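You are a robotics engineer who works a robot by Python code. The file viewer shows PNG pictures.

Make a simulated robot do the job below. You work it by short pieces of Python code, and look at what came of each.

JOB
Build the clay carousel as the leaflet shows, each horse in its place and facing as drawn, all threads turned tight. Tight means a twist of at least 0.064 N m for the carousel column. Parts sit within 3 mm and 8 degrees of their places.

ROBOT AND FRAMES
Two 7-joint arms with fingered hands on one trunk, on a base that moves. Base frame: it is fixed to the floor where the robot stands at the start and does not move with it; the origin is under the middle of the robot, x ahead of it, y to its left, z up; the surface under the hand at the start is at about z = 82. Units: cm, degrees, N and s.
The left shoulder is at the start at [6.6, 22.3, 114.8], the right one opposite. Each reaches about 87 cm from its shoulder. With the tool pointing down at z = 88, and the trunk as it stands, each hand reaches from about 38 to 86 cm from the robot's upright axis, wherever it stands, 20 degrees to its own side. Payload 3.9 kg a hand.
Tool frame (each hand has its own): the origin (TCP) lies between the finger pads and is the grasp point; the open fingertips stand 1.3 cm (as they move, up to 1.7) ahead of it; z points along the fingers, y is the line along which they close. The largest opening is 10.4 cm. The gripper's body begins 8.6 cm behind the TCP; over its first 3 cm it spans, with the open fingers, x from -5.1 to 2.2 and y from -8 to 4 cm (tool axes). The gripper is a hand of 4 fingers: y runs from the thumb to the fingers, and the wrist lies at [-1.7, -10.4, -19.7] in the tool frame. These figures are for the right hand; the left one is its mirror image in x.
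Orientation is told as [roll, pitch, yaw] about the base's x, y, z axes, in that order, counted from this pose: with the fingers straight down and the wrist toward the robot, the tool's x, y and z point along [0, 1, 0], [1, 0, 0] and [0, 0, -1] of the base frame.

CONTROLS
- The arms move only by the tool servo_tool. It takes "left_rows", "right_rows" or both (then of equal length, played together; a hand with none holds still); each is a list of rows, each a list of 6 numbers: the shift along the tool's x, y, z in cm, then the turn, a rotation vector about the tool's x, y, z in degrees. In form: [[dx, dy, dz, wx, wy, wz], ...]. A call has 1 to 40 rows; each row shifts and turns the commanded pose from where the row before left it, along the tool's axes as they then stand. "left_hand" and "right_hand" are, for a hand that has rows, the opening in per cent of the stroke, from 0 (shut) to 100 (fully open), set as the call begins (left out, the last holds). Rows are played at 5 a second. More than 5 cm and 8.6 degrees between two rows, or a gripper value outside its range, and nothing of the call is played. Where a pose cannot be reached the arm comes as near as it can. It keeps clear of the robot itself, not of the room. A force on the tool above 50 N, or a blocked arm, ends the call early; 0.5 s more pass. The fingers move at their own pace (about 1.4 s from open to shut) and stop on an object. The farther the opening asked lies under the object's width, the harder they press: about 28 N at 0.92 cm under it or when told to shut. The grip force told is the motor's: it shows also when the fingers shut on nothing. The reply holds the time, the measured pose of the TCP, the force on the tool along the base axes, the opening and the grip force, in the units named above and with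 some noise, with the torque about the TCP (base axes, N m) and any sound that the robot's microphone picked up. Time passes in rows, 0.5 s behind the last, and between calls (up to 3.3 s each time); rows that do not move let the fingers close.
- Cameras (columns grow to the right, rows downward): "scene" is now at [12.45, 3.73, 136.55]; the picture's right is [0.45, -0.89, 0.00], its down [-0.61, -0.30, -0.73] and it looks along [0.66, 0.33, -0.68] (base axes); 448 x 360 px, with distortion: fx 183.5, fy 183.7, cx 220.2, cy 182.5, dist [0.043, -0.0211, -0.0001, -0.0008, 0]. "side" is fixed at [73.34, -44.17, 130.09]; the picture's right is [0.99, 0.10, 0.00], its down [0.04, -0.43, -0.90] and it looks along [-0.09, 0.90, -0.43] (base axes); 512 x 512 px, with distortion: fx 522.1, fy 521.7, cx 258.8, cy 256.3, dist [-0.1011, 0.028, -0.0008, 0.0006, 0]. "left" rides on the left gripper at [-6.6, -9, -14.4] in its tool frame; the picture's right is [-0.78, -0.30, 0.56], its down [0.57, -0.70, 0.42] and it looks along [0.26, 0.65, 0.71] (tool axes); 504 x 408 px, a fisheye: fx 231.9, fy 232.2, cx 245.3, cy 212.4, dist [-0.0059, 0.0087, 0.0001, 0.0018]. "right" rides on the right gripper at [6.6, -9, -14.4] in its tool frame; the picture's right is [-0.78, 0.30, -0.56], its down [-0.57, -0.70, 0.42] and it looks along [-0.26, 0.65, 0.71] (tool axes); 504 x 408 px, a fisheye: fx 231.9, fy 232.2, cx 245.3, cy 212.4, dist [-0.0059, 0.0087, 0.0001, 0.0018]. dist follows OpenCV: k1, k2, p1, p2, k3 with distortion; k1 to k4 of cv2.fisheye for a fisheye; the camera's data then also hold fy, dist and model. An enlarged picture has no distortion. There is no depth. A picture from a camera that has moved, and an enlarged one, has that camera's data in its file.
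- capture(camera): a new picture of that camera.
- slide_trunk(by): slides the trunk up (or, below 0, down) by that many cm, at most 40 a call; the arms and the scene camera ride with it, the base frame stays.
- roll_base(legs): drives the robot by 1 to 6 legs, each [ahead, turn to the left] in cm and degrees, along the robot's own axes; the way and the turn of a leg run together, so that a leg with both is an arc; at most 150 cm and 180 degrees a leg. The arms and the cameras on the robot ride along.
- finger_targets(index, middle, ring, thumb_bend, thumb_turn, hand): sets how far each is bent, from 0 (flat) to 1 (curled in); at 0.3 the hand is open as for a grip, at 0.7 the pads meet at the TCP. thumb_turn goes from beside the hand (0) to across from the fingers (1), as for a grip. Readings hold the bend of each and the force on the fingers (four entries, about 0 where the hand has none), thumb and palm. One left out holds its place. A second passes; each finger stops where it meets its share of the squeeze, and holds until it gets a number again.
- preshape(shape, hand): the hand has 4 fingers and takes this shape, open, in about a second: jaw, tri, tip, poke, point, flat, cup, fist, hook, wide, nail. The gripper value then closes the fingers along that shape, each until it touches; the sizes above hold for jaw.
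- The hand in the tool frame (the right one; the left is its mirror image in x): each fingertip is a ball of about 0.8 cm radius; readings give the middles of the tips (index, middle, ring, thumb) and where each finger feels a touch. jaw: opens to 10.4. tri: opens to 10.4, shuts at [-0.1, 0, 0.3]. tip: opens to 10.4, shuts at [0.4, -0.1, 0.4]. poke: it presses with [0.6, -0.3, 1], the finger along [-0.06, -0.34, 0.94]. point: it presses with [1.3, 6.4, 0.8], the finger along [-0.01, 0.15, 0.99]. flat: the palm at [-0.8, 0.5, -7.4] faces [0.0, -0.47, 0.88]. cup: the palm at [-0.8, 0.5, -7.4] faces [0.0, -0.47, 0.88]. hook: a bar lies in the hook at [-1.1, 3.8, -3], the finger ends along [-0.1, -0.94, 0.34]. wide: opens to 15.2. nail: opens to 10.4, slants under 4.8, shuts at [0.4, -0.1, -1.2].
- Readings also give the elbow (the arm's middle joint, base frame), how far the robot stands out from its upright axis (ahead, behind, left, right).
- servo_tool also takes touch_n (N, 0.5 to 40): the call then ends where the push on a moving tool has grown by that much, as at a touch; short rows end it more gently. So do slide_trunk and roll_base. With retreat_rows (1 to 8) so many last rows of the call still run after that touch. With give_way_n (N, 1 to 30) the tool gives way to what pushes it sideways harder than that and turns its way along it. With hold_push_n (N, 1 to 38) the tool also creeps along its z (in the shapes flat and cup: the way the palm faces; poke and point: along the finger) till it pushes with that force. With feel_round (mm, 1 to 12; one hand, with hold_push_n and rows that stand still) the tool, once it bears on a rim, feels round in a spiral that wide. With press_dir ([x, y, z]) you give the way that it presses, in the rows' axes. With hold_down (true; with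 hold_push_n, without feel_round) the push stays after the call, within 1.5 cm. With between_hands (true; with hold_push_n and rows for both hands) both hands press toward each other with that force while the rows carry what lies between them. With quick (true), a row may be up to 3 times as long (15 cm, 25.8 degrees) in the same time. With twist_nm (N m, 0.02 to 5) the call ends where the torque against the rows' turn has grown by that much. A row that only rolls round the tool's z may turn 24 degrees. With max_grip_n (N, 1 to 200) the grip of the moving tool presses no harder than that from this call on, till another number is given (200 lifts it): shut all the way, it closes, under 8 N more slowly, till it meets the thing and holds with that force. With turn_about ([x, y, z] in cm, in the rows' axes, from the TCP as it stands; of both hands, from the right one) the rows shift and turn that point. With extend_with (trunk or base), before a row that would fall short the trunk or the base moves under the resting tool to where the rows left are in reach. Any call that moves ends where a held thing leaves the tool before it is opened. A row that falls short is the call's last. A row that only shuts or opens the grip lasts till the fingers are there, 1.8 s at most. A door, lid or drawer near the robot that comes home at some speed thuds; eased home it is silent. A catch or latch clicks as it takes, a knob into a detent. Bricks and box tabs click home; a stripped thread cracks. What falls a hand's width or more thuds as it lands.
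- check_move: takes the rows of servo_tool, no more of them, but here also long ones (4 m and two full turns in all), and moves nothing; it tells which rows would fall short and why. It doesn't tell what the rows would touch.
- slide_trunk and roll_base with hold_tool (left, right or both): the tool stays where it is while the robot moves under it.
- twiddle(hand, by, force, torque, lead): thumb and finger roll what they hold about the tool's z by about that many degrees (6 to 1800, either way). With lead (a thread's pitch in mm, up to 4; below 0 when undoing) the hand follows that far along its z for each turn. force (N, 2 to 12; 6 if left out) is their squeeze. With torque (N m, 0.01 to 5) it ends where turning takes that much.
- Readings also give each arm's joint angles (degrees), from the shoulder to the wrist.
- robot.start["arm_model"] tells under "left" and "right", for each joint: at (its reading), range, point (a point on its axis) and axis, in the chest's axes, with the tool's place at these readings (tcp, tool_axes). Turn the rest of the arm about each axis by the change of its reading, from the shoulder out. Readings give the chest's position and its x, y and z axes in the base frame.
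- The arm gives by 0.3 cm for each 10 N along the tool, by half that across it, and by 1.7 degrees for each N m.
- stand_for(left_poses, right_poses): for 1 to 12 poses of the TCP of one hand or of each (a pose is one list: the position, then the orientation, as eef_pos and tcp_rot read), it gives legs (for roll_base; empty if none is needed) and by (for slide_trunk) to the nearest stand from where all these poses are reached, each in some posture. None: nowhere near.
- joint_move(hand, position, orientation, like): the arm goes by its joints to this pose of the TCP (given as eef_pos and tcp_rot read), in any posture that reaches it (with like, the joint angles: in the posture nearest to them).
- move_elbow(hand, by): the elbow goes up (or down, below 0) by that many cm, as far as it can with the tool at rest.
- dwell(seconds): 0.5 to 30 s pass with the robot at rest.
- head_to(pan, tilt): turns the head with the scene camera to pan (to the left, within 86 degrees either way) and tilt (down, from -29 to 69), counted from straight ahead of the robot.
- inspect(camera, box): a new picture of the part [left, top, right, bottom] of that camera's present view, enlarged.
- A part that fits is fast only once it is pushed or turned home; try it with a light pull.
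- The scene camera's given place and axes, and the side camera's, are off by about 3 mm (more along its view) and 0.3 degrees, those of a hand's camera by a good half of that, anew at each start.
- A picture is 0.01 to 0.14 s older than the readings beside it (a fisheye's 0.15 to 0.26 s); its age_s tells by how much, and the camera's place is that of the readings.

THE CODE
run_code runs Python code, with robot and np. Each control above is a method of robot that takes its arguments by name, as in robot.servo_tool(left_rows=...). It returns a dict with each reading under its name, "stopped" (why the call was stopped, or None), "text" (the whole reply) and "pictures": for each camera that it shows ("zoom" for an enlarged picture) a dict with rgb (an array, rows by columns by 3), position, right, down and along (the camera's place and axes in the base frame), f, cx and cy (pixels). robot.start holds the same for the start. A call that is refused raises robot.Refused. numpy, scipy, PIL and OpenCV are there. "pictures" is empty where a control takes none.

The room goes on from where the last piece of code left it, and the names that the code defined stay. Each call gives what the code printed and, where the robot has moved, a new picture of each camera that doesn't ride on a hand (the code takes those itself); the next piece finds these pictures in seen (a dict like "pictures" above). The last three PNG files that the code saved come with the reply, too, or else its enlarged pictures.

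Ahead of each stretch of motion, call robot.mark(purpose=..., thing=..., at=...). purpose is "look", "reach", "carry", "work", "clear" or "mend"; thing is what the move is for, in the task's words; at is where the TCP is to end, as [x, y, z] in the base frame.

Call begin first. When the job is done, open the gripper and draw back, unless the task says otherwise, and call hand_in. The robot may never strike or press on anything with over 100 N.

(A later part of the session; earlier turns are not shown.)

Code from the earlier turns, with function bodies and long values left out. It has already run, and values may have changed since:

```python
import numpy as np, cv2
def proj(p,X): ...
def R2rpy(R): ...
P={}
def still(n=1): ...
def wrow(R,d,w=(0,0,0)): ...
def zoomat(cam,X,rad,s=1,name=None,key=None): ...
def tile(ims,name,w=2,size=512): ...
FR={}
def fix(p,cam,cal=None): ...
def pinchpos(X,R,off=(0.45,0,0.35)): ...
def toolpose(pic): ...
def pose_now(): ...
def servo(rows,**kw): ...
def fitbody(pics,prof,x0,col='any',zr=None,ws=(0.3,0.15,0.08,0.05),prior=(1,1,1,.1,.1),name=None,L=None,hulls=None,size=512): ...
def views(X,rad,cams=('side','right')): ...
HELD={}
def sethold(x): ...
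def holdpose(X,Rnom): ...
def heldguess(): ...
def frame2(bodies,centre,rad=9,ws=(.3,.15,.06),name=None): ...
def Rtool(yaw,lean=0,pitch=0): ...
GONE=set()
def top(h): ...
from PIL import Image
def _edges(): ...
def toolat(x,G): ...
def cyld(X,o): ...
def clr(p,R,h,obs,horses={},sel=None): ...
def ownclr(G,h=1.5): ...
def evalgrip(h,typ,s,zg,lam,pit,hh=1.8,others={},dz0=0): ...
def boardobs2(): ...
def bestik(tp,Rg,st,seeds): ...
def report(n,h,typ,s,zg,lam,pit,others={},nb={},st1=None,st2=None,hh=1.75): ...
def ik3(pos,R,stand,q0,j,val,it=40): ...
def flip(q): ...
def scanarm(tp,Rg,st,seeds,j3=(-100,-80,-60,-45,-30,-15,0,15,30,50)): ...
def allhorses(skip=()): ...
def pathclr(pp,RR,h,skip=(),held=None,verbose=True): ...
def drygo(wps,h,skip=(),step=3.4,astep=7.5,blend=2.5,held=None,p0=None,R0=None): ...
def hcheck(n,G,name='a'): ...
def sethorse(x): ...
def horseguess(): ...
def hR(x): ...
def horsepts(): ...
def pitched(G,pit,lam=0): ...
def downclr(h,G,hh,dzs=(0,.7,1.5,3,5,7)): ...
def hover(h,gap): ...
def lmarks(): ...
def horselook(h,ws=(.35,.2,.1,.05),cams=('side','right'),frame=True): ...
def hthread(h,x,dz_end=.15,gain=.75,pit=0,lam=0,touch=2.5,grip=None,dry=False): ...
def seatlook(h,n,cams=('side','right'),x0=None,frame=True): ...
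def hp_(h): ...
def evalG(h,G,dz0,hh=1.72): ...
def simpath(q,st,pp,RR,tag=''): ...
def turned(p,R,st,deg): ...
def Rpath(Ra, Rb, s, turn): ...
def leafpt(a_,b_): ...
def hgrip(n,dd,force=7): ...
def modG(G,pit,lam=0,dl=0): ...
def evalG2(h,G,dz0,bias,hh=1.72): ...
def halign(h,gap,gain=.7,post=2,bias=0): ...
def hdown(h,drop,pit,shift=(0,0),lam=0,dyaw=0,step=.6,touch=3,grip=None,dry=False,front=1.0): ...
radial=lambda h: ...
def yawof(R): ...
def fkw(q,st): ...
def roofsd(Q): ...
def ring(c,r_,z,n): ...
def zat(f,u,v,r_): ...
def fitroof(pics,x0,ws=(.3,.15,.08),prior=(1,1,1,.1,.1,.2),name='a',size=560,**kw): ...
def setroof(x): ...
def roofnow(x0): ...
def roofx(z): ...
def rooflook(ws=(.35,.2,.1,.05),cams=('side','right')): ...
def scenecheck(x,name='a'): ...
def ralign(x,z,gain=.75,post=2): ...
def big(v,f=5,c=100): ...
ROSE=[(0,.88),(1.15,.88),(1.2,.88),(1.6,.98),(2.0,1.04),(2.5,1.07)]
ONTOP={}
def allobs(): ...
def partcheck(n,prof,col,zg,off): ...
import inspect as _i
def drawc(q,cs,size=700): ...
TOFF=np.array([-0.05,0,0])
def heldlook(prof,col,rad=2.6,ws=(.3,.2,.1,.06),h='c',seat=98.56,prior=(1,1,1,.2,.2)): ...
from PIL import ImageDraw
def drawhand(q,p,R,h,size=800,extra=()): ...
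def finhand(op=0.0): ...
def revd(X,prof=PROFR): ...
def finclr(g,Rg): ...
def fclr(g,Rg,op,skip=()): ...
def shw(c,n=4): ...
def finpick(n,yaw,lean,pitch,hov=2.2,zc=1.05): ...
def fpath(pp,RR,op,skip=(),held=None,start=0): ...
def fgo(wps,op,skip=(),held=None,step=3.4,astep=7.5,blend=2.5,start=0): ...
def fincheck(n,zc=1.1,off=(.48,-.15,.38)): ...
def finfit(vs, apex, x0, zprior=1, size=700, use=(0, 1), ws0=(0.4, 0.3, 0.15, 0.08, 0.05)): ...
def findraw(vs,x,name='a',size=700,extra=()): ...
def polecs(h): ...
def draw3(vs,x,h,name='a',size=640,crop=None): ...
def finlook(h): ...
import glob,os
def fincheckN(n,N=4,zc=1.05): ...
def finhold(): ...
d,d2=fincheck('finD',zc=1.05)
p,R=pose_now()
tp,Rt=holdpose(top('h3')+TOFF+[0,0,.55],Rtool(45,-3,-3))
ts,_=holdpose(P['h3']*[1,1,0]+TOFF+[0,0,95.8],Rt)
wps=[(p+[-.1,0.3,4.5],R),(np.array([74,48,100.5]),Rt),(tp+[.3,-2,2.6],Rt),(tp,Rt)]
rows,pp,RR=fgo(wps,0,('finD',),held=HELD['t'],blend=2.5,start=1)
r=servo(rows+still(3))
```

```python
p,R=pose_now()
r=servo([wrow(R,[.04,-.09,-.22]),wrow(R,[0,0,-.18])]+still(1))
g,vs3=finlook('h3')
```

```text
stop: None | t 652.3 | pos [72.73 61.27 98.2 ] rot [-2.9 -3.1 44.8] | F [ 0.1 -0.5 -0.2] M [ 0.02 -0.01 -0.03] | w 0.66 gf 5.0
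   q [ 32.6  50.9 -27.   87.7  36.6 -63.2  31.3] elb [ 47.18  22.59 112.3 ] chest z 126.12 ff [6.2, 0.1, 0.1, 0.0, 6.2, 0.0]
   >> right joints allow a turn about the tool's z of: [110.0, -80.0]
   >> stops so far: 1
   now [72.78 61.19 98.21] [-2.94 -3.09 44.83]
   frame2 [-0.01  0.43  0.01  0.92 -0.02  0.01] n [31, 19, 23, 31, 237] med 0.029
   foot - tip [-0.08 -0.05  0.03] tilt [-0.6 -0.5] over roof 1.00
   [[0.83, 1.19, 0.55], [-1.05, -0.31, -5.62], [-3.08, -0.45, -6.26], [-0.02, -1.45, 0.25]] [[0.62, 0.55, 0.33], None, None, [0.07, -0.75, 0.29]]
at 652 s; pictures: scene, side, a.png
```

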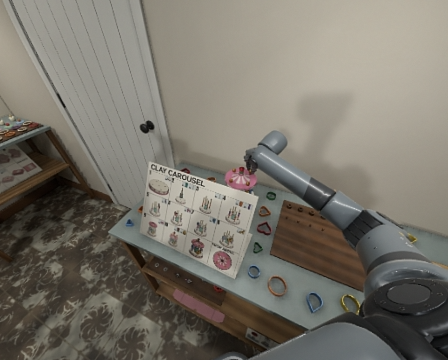

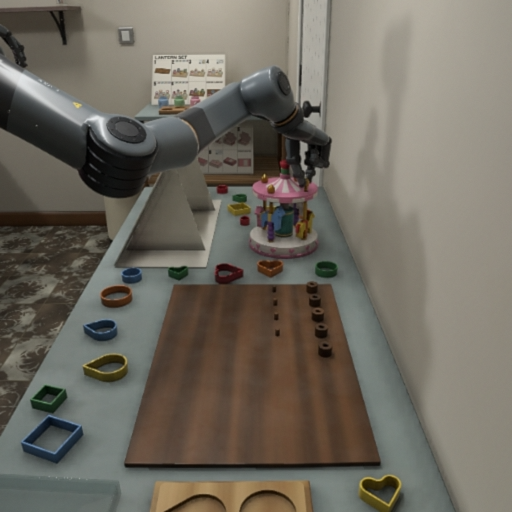

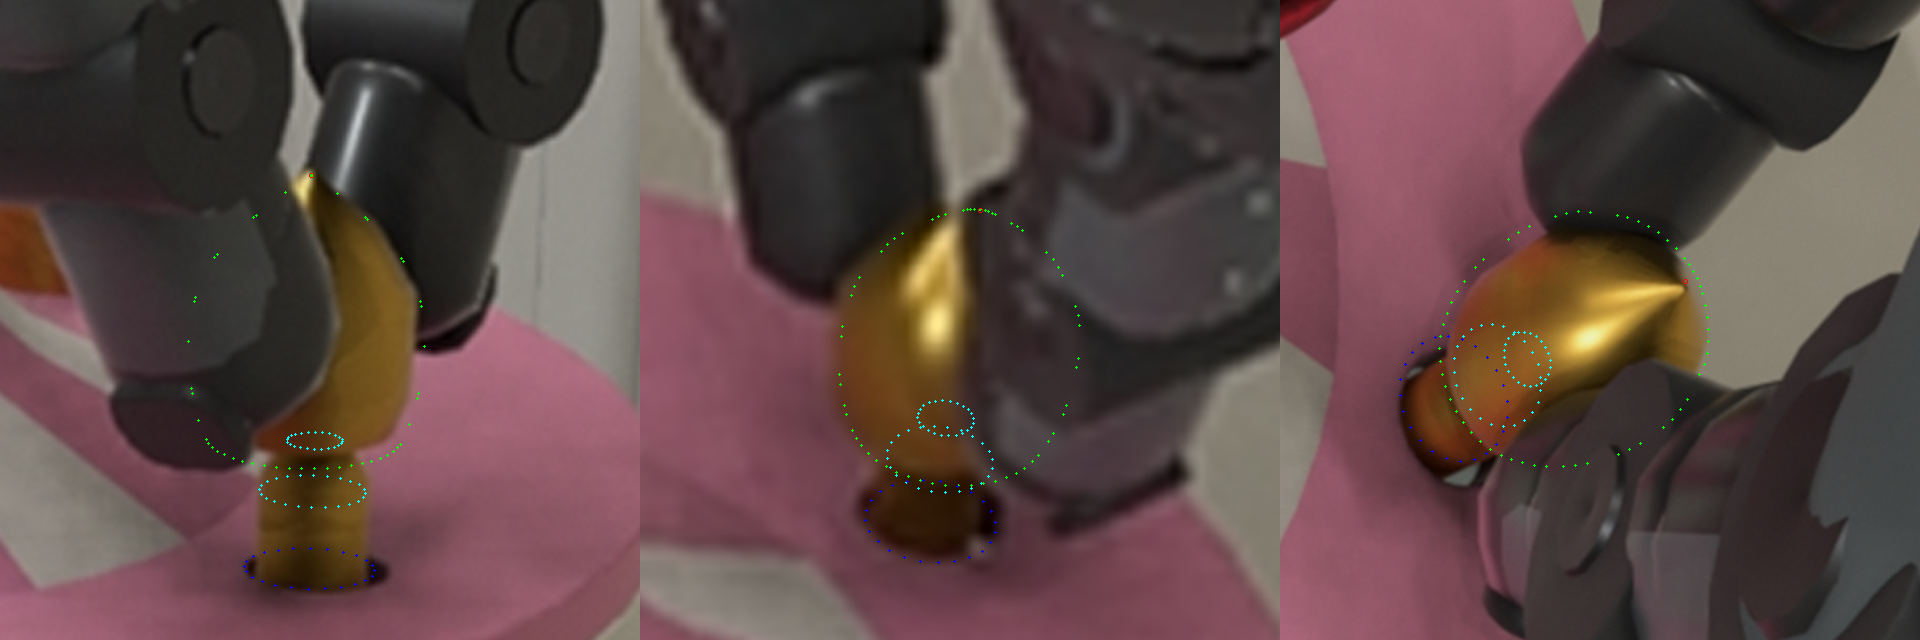

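```python
p,R=pose_now()
robot.mark(purpose='carry',thing='gold finial',at=list(map(float,p+[.05,0,-.98])))
r=servo([wrow(R,[.04,0,-.08])]+[wrow(R,[0,0,-.15])]*6+still(1),touch_n=3.5)
g,vs3=finlook('h3')
```

```text
stop: None | t 654.1 | pos [72.91 61.13 97.36] rot [-2.9 -3.1 44.8] | F [ 0.1 -0.2  0.2] M [ 0.03  0.03 -0.02] | w 0.66 gf 4.8
   q [ 32.1  50.4 -27.3  86.9  36.  -62.2  31.3] elb [ 47.22  22.72 111.65] chest z 126.12 ff [6.4, 0.0, 0.0, 0.0, 6.1, 0.1]
   >> right joints allow a turn about the tool's z of: [110.0, -80.0]
   >> stops so far: 1
   now [72.89 61.09 97.32] [-2.92 -3.11 44.8 ]
   frame2 [-0.01  0.71 -0.    1.46  0.06  0.33] n [31, 15, 26, 33, 211] med 0.03
   foot - tip [-0.01 -0.19 -0.92] tilt [-0.8 -1. ] over roof 0.04
   [[0.83, 1.19, 0.55], [-1.05, -0.31, -5.62], [-3.08, -0.45, -6.26], [-0.02, -1.45, 0.25]] [[0.63, 0.54, 0.51], None, None, [0.04, -0.89, 0.32]]
at 654 s; pictures: scene, side, a.png
```

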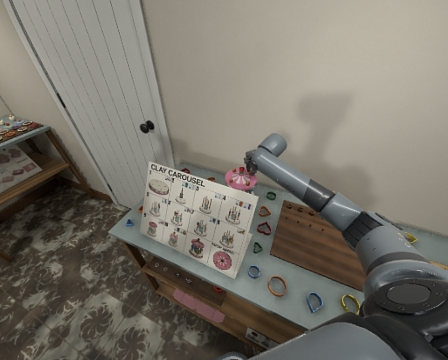

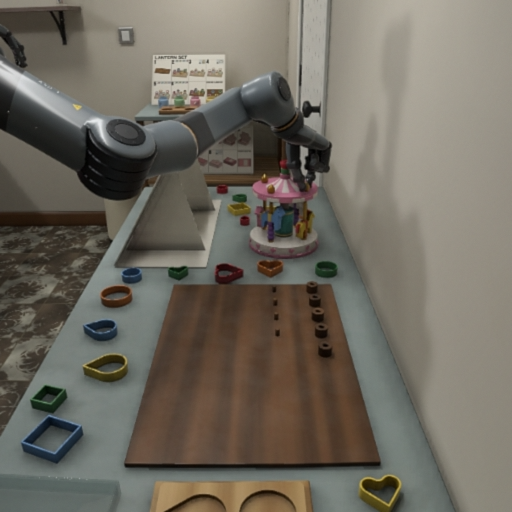

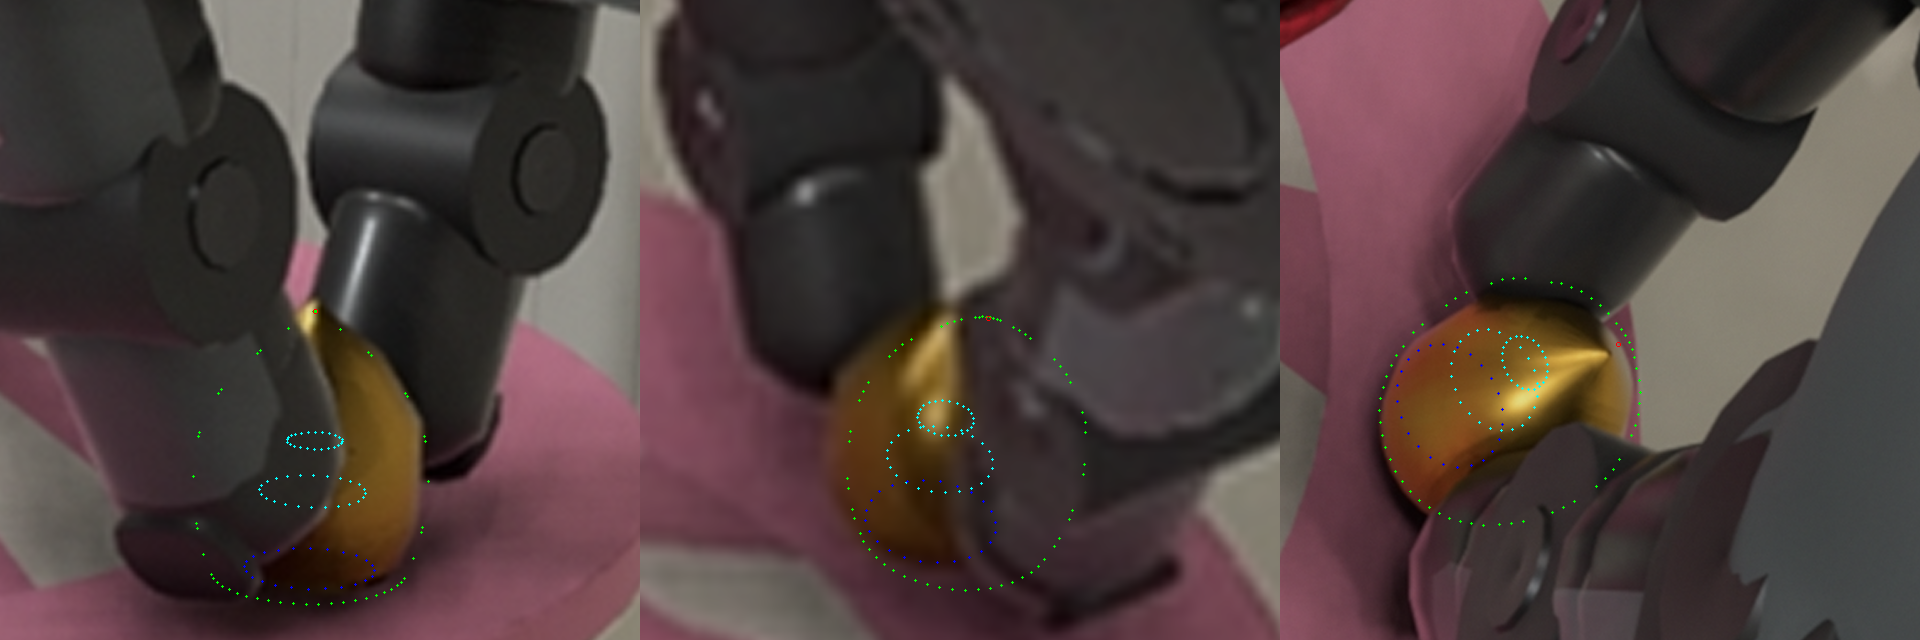

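```python
FR.clear()
p,R=pose_now()
robot.mark(purpose='clear',thing='gold finial',at=list(map(float,p)))
r=servo(still(2),right_hand=22)
ONTOP['fin_h3']=(P['h3'],.85,95.68,97.65)
vs3=views(top('h3')+[0,0,.9],2.4,('side','scene','right')); draw3(vs3,np.r_[P['h3'][:2]+TOFF[:2],95.68,0,0],'h3')
p,R=pose_now()
Rg=Rtool(45,2,-2); XR=np.array([68.03,63.81,98.6])
g=pinchpos(XR+[0,0,1.35],Rg,[.42,-.25,.35]); gh=g+[0,0,2.9]
wps=[(p+[0.05,0,1.2],R),(p+[0,0,5.8],R),(gh+[0.3,-.2,.8],Rg),(gh,Rg)]
rows,pp,RR=fgo(wps,1.0,('rose',),blend=2,start=2); print(np.round(pp,1))
print([ (m[0] if not hasattr(m[0],'__len__') else np.round(m[0],1)) for m in lmarks()] if False else len(lmarks()))
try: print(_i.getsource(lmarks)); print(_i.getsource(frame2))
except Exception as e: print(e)
```

```text
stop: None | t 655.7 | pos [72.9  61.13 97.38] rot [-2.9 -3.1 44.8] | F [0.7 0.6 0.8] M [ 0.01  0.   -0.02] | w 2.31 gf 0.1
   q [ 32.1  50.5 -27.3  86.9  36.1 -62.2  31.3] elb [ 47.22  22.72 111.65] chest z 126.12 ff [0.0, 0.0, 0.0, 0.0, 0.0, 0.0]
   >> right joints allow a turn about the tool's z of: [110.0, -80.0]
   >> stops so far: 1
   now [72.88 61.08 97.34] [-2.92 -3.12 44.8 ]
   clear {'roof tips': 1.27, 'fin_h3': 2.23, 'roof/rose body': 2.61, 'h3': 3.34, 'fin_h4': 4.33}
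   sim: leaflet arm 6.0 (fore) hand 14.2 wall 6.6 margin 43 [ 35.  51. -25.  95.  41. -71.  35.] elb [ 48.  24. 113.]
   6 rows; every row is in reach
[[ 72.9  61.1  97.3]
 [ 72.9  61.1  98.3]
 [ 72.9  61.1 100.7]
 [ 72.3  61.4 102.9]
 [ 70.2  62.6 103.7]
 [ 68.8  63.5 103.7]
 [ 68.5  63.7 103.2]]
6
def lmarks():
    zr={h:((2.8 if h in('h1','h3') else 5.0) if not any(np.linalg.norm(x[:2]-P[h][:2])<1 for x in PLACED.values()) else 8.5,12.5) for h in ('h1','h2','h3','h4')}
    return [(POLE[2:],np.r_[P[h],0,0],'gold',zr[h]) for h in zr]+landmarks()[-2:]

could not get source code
at 656 s; pictures: scene, side, a.png
```

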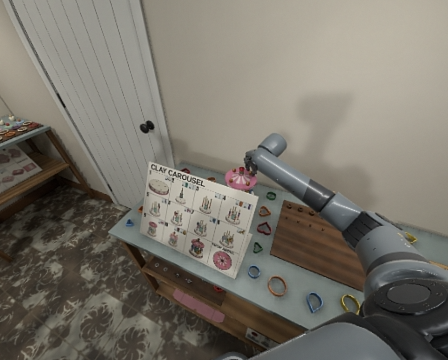

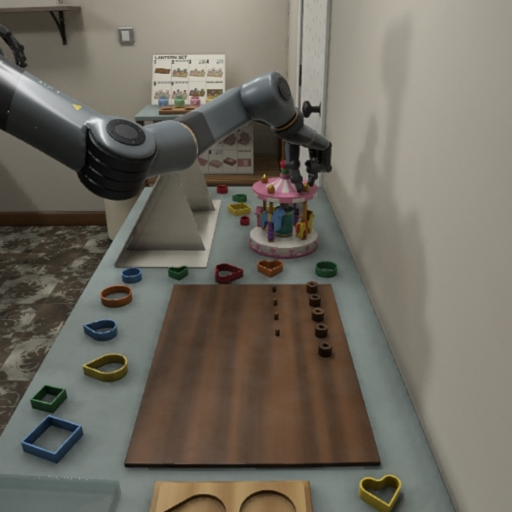

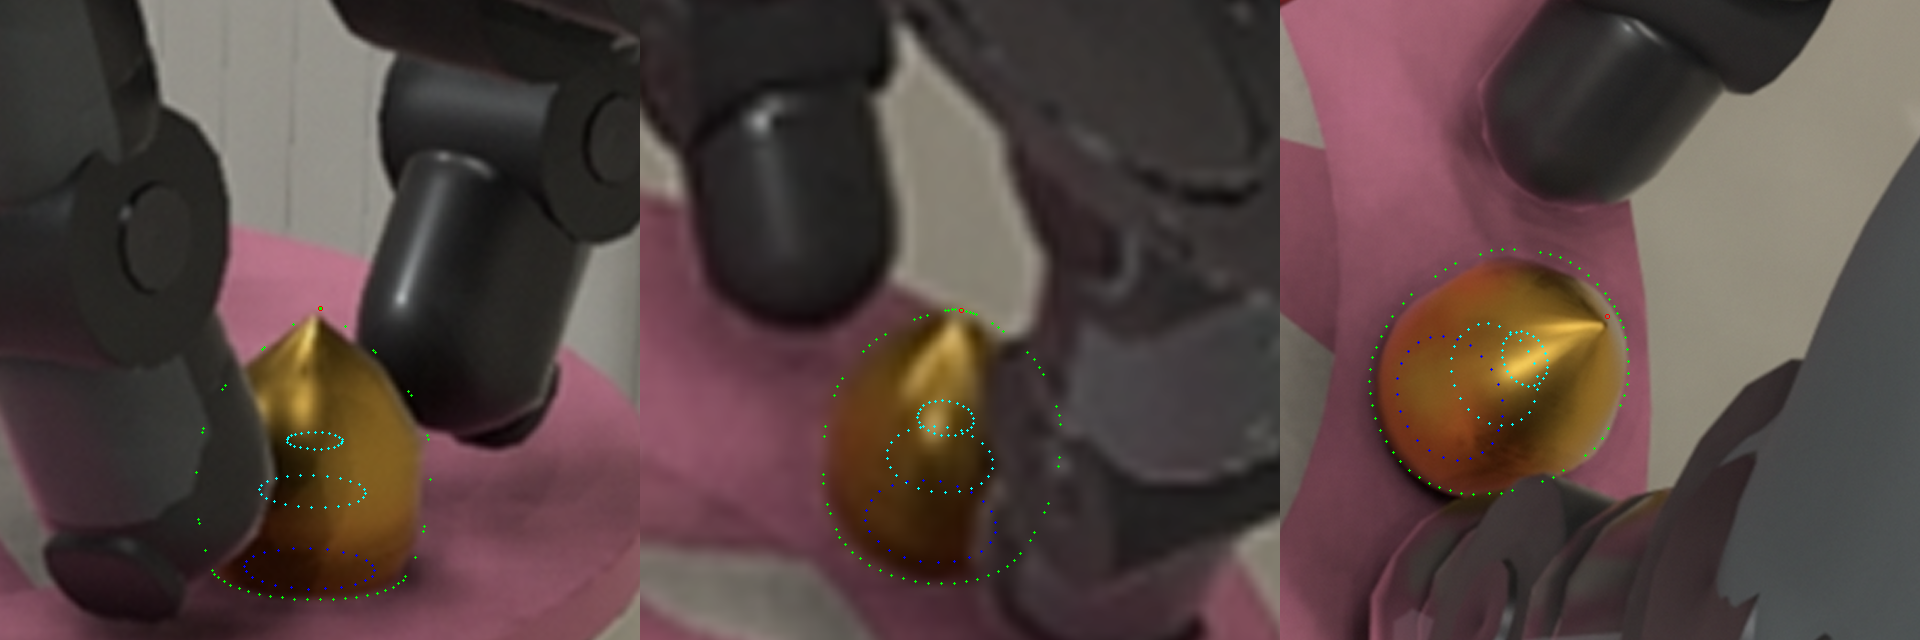

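```python
print(shw(fclr(p,R,1.0,('h3','fin_h3'))))
robot.mark(purpose='mend',thing='rose',at=list(map(float,g)))
r=servo(rows+still(2),right_hand=34)
def rosecheck(off=(.42,-.25,.35)):
    vs=views(XR+[0,0,1.3],2.8)
    xs=fitbody(vs[:1],ROSE,np.r_[XR,0,0],'rose',ws=(.3,.15,.08),prior=(1,.01,1,.001,.001),name='a',size=560)
    q=zoomat('right',XR+[0,0,1.3],2.8); qf=fix(q,'right')
    x=fitbody([qf],ROSE,np.r_[XR,0,0],'rose',ws=(.35,.2,.1,.05),prior=(1,1,.003,.001,.001),name='t',size=560)
    pt,Rt=toolpose(q); d=pinchpos(x[:3]+[0,0,1.35],Rt,off)-pt; p,R=pose_now(); d2=pinchpos(XR+[0,0,1.35],R,off)-p; print('   to go',d,'| by readings',d2)
    tile([np.array(Image.open('t.png'))[:560,:560,:3],np.array(Image.open('a.png'))[:560,:560,:3]],'a',size=560,w=2); os.remove('t.png'); return d,d2
d,d2=rosecheck()
```

```text
{'roof tips': 0.19, 'roof/rose body': 1.69, 'fin_h4': 2.89, 'h4': 3.72}
stop: None | t 657.5 | pos [ 68.4   63.72 103.05] rot [ 1.9 -2.  45.4] | F [0.2 0.1 0.8] M [0.02 0.01 0.01] | w 3.42 gf 0.1
   q [ 35.1  50.8 -25.   94.6  40.9 -70.9  35.1] elb [ 47.76  23.59 112.98] chest z 126.16 ff [0.0, 0.1, 0.0, 0.0, 0.0, 0.0]
   >> right joints allow a turn about the tool's z of: [90.0, -90.0]
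   >> stops so far: 1
   now [ 68.35  63.78 103.09] [ 1.91 -2.   45.42]
   fit [68.02 63.81 98.63] tilt [ 0. -0.] [] sd [0.01 0.01 0.01] [0.06 0.06] n [281] grow [0.02] med 0.012
   fit [68.   63.93 98.6 ] tilt [0.   1.67] [] sd [0.01 0.02 0.  ] [0.06 0.69] n [211] grow [-0.] med 0.007
   to go [ 0.18 -0.03 -2.84] | by readings [ 0.16 -0.1  -2.8 ]
at 658 s; pictures: scene, side, a.png
```

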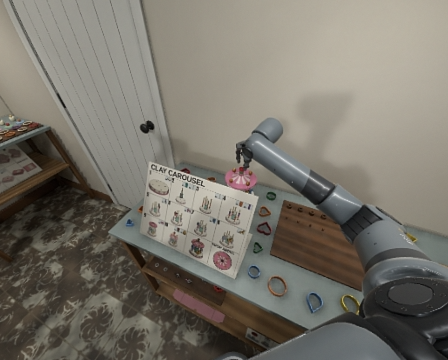

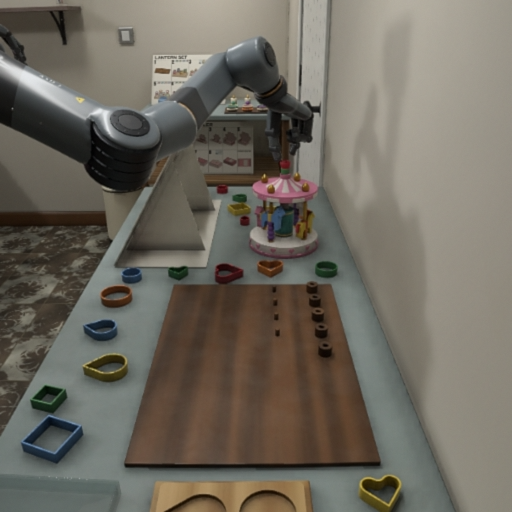

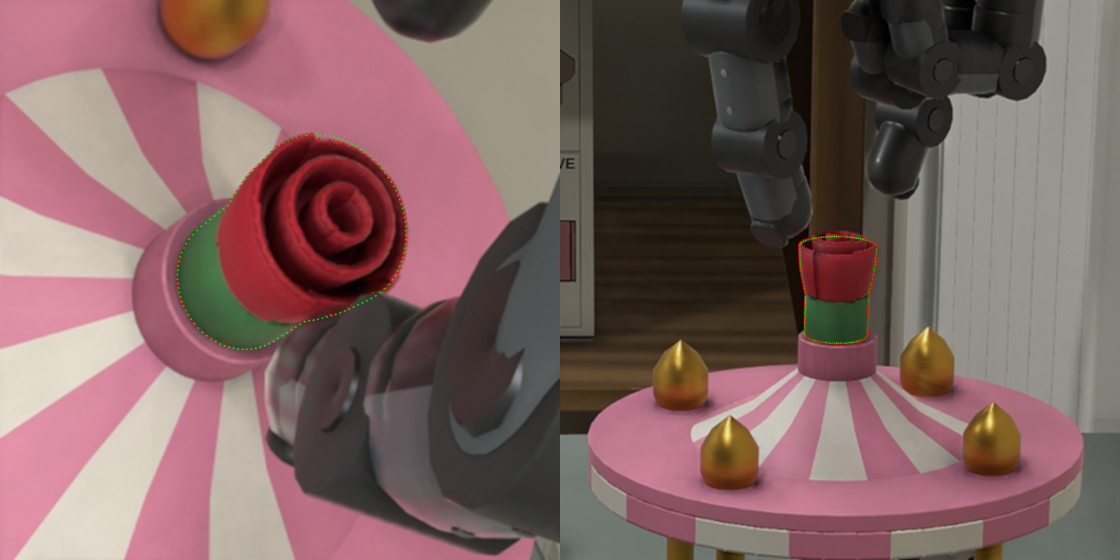

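```python
p,R=pose_now(); d=np.array([0.1,-0.08,-2.8])
r=servo([wrow(R,d*[.6,.6,.45]),wrow(R,d*[.4,.4,.35]),wrow(R,d*[0,0,.2])]+still(2))
d,d2=rosecheck()
```

```text
stop: None | t 658.6 | pos [ 68.66  63.69 100.32] rot [ 2.  -2.  45.4] | F [-0.2  0.2  0. ] M [-0.02  0.   -0.01] | w 3.42 gf 0.0
   q [ 33.3  49.7 -26.   92.9  39.2 -67.7  34.9] elb [ 47.31  23.47 112.12] chest z 126.16 ff [0.0, 0.0, 0.0, 0.1, 0.0, 0.0]
   >> right joints allow a turn about the tool's z of: [120.0, -90.0]
   >> stops so far: 1
   now [ 68.65  63.7  100.31] [ 1.99 -1.93 45.43]
   fit [68.   63.81 98.64] tilt [ 0. -0.] [] sd [0.02 0.01 0.01] [0.06 0.06] n [170] grow [0.03] med 0.017
   fit [68.1  63.89 98.6 ] tilt [-0.  0.] [] sd [0.01 0.01 0.  ] [0.06 0.06] n [268] grow [-0.] med 0.01
   to go [-0.07  0.05 -0.01] | by readings [-0.15 -0.02 -0.02]
at 659 s; pictures: scene, side, a.png
```

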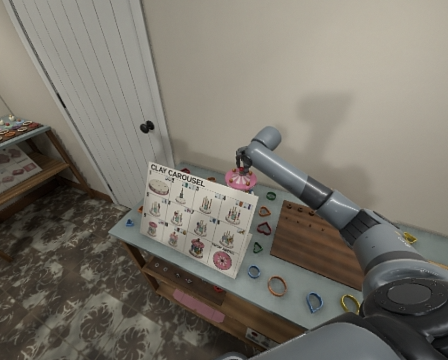

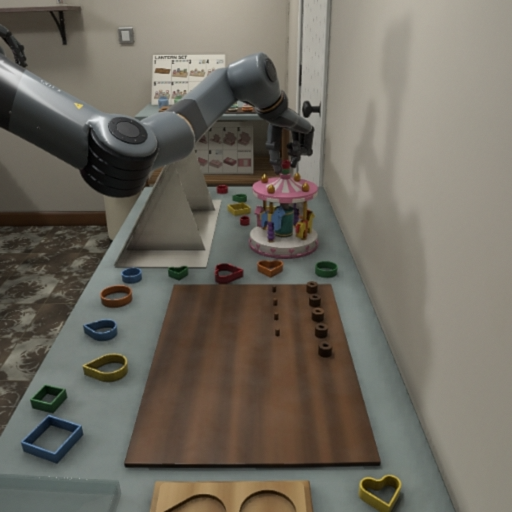

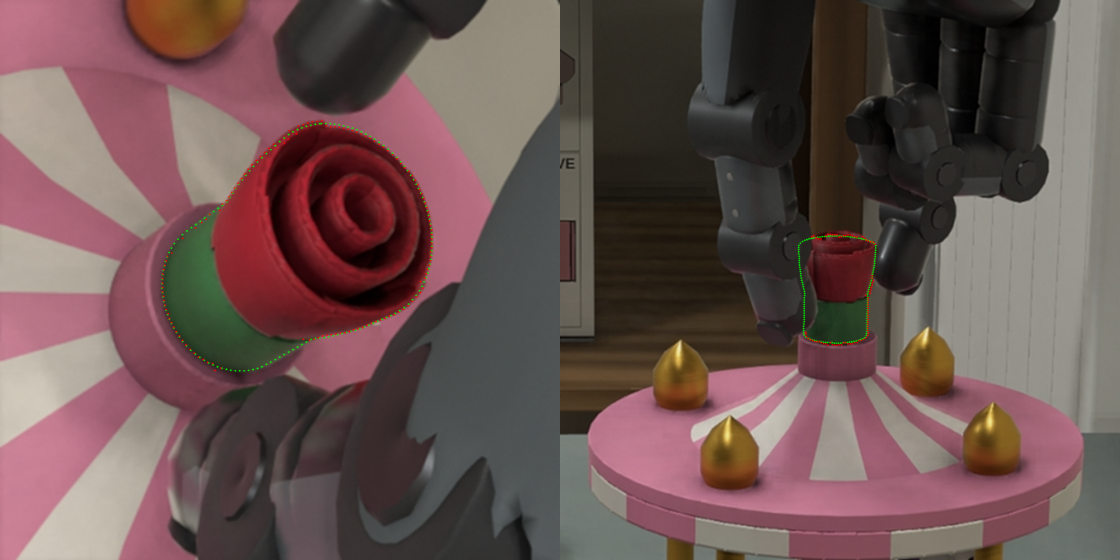

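```python
r=servo(still(6),right_hand=0,max_grip_n=7); print(r['right_fingertips'],r.get('right_touch'))
vs=views(XR+[0,0,1.3],2.6); x=fitbody(vs,ROSE,np.r_[XR,0,0],'rose',ws=(.3,.15,.08,.05),prior=(1,1,1,.2,.2),name='a',size=560); sethold(x)
p,R=pose_now()
robot.mark(purpose='mend',thing='rose',at=list(map(float,p+[0,0,1.8])))
r=servo([wrow(R,[0,0,.15])]*4+[wrow(R,[0,0,.3])]*4+still(2),touch_n=4); print(r['right_fingertips'],r.get('right_touch'))
def roselook(rad=2.6):
    g=heldguess(); vs=views(g[:3]+[0,0,.4],rad)
    x=fitbody(vs,ROSE,g,'rose',ws=(.4,.3,.2,.1,.06),prior=(1,1,1,.2,.2),name='b',size=700); sethold(x)
    cs=[(top('c')+TOFF,.2,'cyan'),(top('c')+TOFF-[0,0,.35],.4,'cyan'),(top('c')+TOFF-[0,0,1.0],.4,'cyan'),(top('c')+TOFF-[0,0,1.0],1.1,'blue'),(x[:3],.88,'yellow')]
    tile([drawc(q,cs) for q in vs],'a',size=700,w=2); os.remove('b.png')
    print('   foot - tip',(x[:3]-top('c')-TOFF).round(2),'over hub %.2f'%(x[2]-98.56)); return x
x=roselook()
```

```text
stop: None | t 661.0 | pos [ 68.56  63.67 100.32] rot [ 1.9 -1.9 45.4] | F [-0.7 -0.4 -0.1] M [-0.01  0.02 -0.02] | w 1.73 gf 6.8
   q [ 33.3  49.7 -26.   93.   39.2 -67.8  34.9] elb [ 47.31  23.47 112.12] chest z 126.16 ff [5.3, 0.0, 0.0, 0.0, 5.8, 0.0]
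   >> right joints allow a turn about the tool's z of: [120.0, -90.0]
   >> stops so far: 1
   now [ 68.6   63.68 100.34] [ 1.93 -1.89 45.43]
[[0.84, 1.28, 0.33], [-1.08, -0.37, -5.46], [-2.97, -0.58, -6.3], [-0.05, -1.65, 0.23]] [[0.71, 0.8, 0.22], None, None, [0.06, -0.98, 0.22]]
   fit [68.24 63.96 98.58] tilt [0.33 1.03] [] sd [0.02 0.02 0.01] [1.03 0.57] n [64, 215] grow [0.04 0.02] med 0.006
   held at [ 0.39 -0.11  1.77] axis [0.042, 0.05, -0.998]
stop: None | t 663.2 | pos [ 68.55  63.57 102.28] rot [ 1.9 -1.9 45.4] | F [ 0.9 -0.8  0.6] M [ 0.   -0.05  0.  ] | w 1.65 gf 7.6
   q [ 34.3  50.5 -25.   94.1  40.4 -70.   34.8] elb [ 47.64  23.28 112.81] chest z 126.16 ff [6.3, 0.0, 0.0, 0.1, 6.3, 0.0]
   >> right joints allow a turn about the tool's z of: [90.0, -90.0]
   >> stops so far: 1
   now [ 68.56  63.59 102.28] [ 1.94 -1.92 45.36]
[[0.84, 1.28, 0.33], [-1.09, -0.18, -5.67], [-3.02, -0.46, -6.28], [-0.08, -1.62, 0.32]] [[0.68, 0.8, 0.2], None, None, [0.01, -0.97, 0.17]]
   fit [ 68.14  63.92 100.56] tilt [-0.03  0.5 ] [] sd [0.03 0.02 0.01] [1.1  0.59] n [96, 204] grow [-0.03  0.01] med 0.009
   held at [ 0.47 -0.12  1.73] axis [0.04, 0.039, -0.998]
   foot - tip [0.13 0.09 0.99] over hub 2.00
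at 663 s; pictures: scene, side, a.png
```

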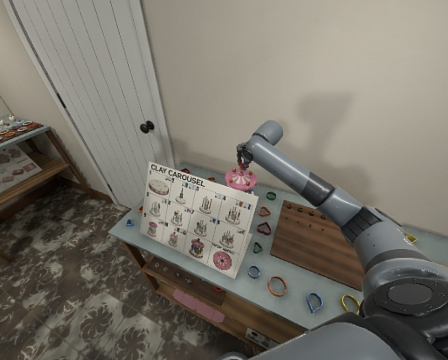

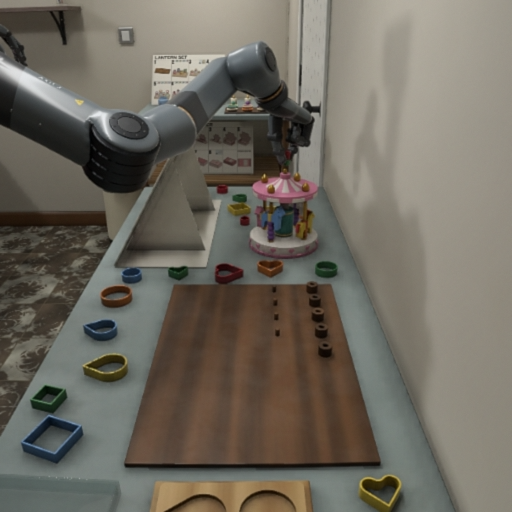

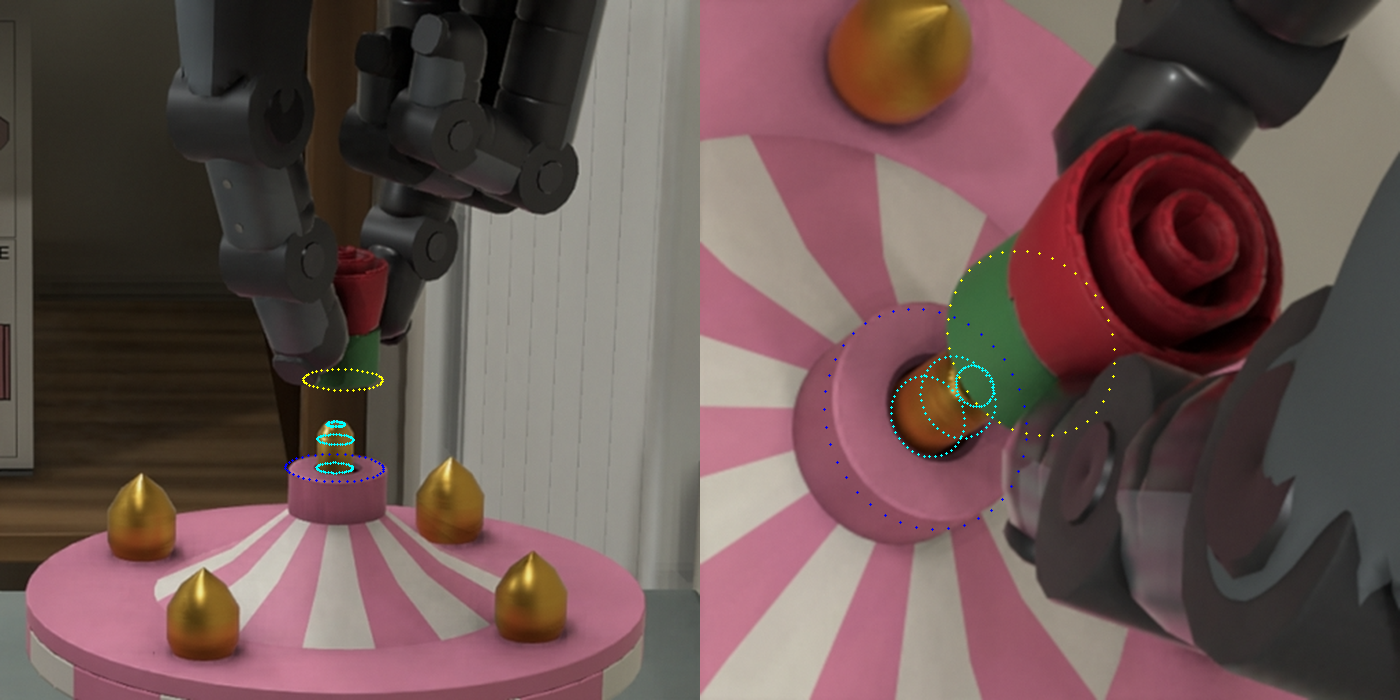

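```python
p,R=pose_now()
robot.mark(purpose='mend',thing='rose',at=list(map(float,p+[-.07,0,-1.85])))
r=servo([wrow(R,[-.07,-.03,-.45]),wrow(R,[-.03,-.02,-.35])]+still(1))
def rose3():
    x=roselook(); vs3=views(top('c')+[0,0,.3],2.4,('side','scene','right')); out=[]; a=np.linspace(0,2*np.pi,36,endpoint=False); size=640
    for q in vs3:
        c=proj(q,(top('c')+TOFF+[0,0,.3])[None])[0]; z=(top('c')-q['position'])@q['along']; rad=2.3*q['f']/z; s=size/(2*rad)
        im=Image.fromarray(cv2.warpAffine(q['rgb'],np.array([[s,0,(-(c[0]-rad))*s],[0,s,(-(c[1]-rad))*s]]),(size,size),flags=cv2.INTER_CUBIC)); D=ImageDraw.Draw(im)
        for cc,rr,col in [(top('c')+TOFF,.2,'cyan'),(top('c')+TOFF-[0,0,.35],.4,'cyan'),(top('c')+TOFF-[0,0,1.0],1.1,'blue'),(x[:3],.88,'yellow')]:
            for u,v in (proj(q,np.array(cc)+rr*np.c_[np.cos(a),np.sin(a),0*a])-(c-rad))*s: D.ellipse([u-1,v-1,u+1,v+1],fill=col)
        out.append(np.array(im))
    tile(out,'a',size=size,w=3); return x
x=rose3()
```

```text
stop: None | t 663.9 | pos [ 68.41  63.48 101.31] rot [ 1.9 -1.9 45.4] | F [-0.3  0.3 -0.2] M [-0.01  0.02  0.  ] | w 1.65 gf 7.1
   q [ 33.4  50.2 -25.3  94.2  39.7 -69.2  35. ] elb [ 47.61  23.39 112.48] chest z 126.16 ff [6.2, 0.0, 0.1, 0.1, 6.4, 0.0]
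   >> right joints allow a turn about the tool's z of: [120.0, -90.0]
   >> stops so far: 1
   now [ 68.4   63.47 101.33] [ 1.88 -1.86 45.41]
   fit [67.84 63.75 99.8 ] tilt [-0.3   0.53] [] sd [0.02 0.02 0.01] [0.62 0.53] n [118, 201] grow [0.03 0.  ] med 0.006
   held at [ 0.54 -0.25  1.54] axis [0.043, 0.035, -0.998]
   foot - tip [-0.17 -0.09  0.23] over hub 1.24
at 664 s; pictures: scene, side, a.png
```

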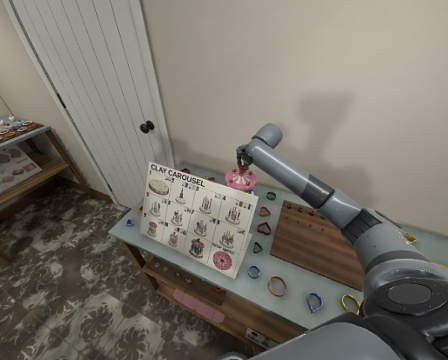

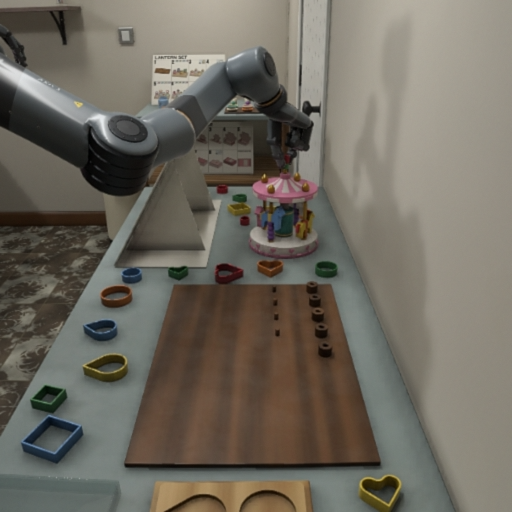

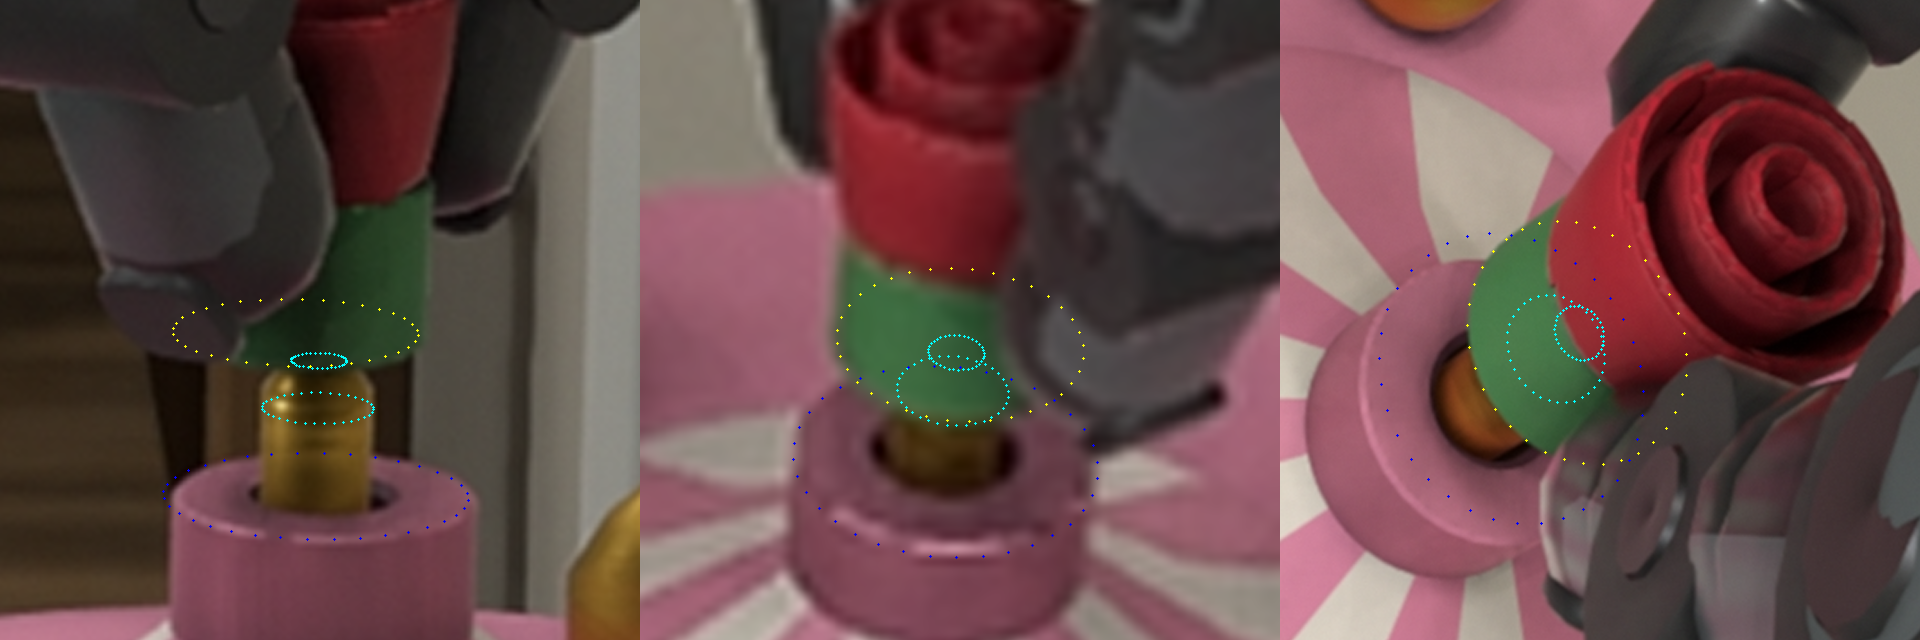

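```python
p,R=pose_now()
robot.mark(purpose='mend',thing='rose',at=list(map(float,p+[.1,.03,-1.1])))
r=servo([wrow(R,[.07,.02,-.08])]+[wrow(R,[0,0,-.15])]*10,touch_n=6.5); print(r['right_fingertips'],r.get('right_touch'))
x=rose3()
```

```text
stop: None | t 666.5 | pos [ 68.56  63.72 100.05] rot [ 1.9 -2.1 45.5] | F [ 0.4 -1.6  6.5] M [ 0.02 -0.01  0.  ] | w 1.68 gf 6.7
   q [ 32.9  49.4 -25.8  93.   38.7 -67.4  34.9] elb [ 47.1   23.15 112.19] chest z 126.2 ff [6.0, 0.1, 0.0, 0.1, 6.7, 0.1]
   >> right joints allow a turn about the tool's z of: [120.0, -90.0]
   >> heard: snap
   >> stops so far: 1
   now [ 68.47  63.68 100.07] [ 1.93 -2.09 45.5 ]
[[0.84, 1.28, 0.33], [-1.09, -0.18, -5.67], [-3.02, -0.46, -6.28], [-0.19, -1.63, 0.21]] [[0.75, 0.79, 0.35], None, None, [0.17, -1.02, 0.2]]
   fit [67.84 63.88 98.67] tilt [-1.54  0.88] [] sd [0.03 0.02 0.02] [1.03 0.7 ] n [65, 190] grow [ 0.04 -0.  ] med 0.008
   held at [ 0.54 -0.35  1.41] axis [0.064, 0.028, -0.998]
   foot - tip [-0.17  0.04 -0.9 ] over hub 0.11
at 667 s; pictures: scene, side, a.png
```

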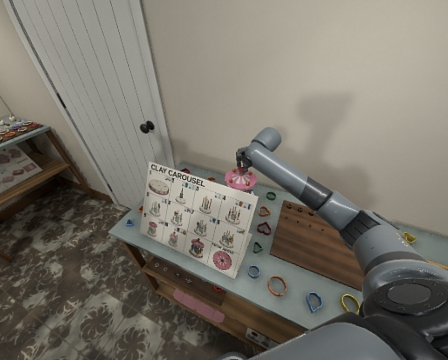

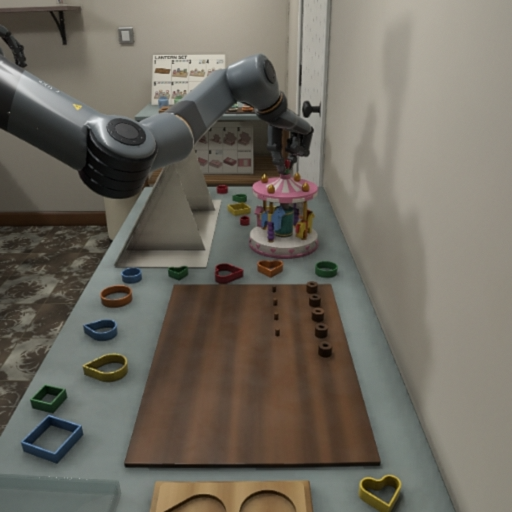

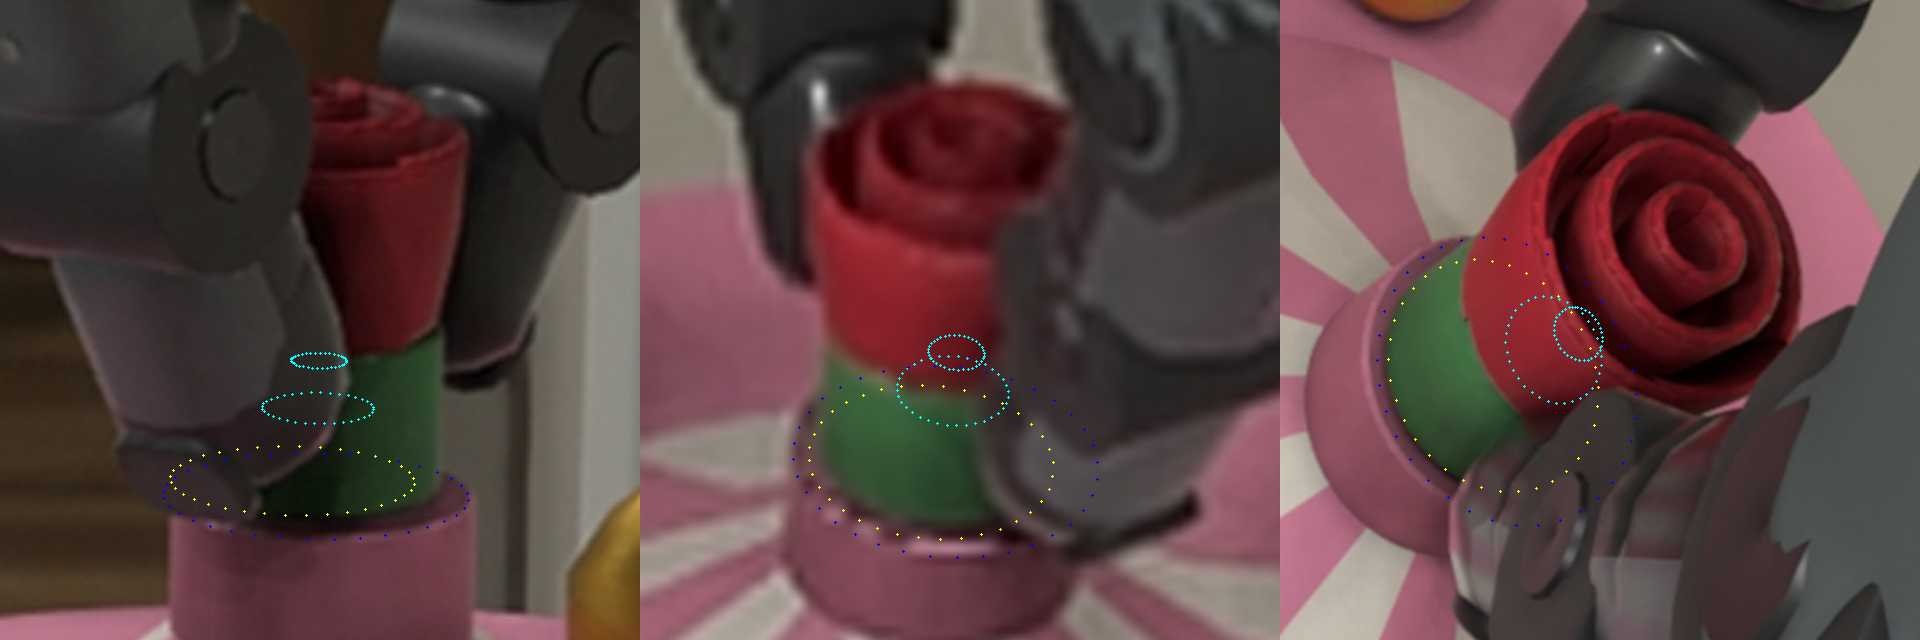

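```python
p,R=pose_now()
robot.mark(purpose='work',thing='rose',at=list(map(float,p+[0,0,.25])))
r=servo([wrow(R,[0,-.02,.14])]*3+[wrow(R,[0,0,.06])]*5+still(3),touch_n=9); print(r['right_fingertips'],r.get('right_touch'),r.get('right_mean force'))
x=rose3()
```

```text
stop: None | t 668.9 | pos [ 68.45  63.48 100.32] rot [ 1.9 -1.9 45.5] | F [-0.3 -1.5 -3.5] M [0.01 0.01 0.02] | w 1.65 gf 7.4
   q [ 33.   49.6 -25.7  93.3  39.  -68.   34.9] elb [ 47.25  23.46 111.97] chest z 126.29 ff [5.7, 0.0, 0.0, 0.0, 6.5, 0.0]
   >> right joints allow a turn about the tool's z of: [120.0, -90.0]
   >> stops so far: 1
   now [ 68.48  63.56 100.26] [ 1.94 -1.93 45.45]
[[0.84, 1.28, 0.33], [-1.09, -0.18, -5.67], [-3.02, -0.46, -6.28], [0.0, -1.59, 0.27]] [[0.65, 0.83, 0.2], None, None, [0.09, -0.96, 0.15]] [-0.04, -0.22, -3.27]
   fit [67.95 64.07 98.63] tilt [-0.31 -2.96] [] sd [0.02 0.03 0.01] [0.75 0.73] n [118, 192] grow [0.02 0.  ] med 0.011
   held at [ 0.68 -0.06  1.66] axis [0.001, -0.007, -1.0]
   foot - tip [-0.06  0.24 -0.94] over hub 0.07
at 669 s; pictures: scene, side, a.png
```

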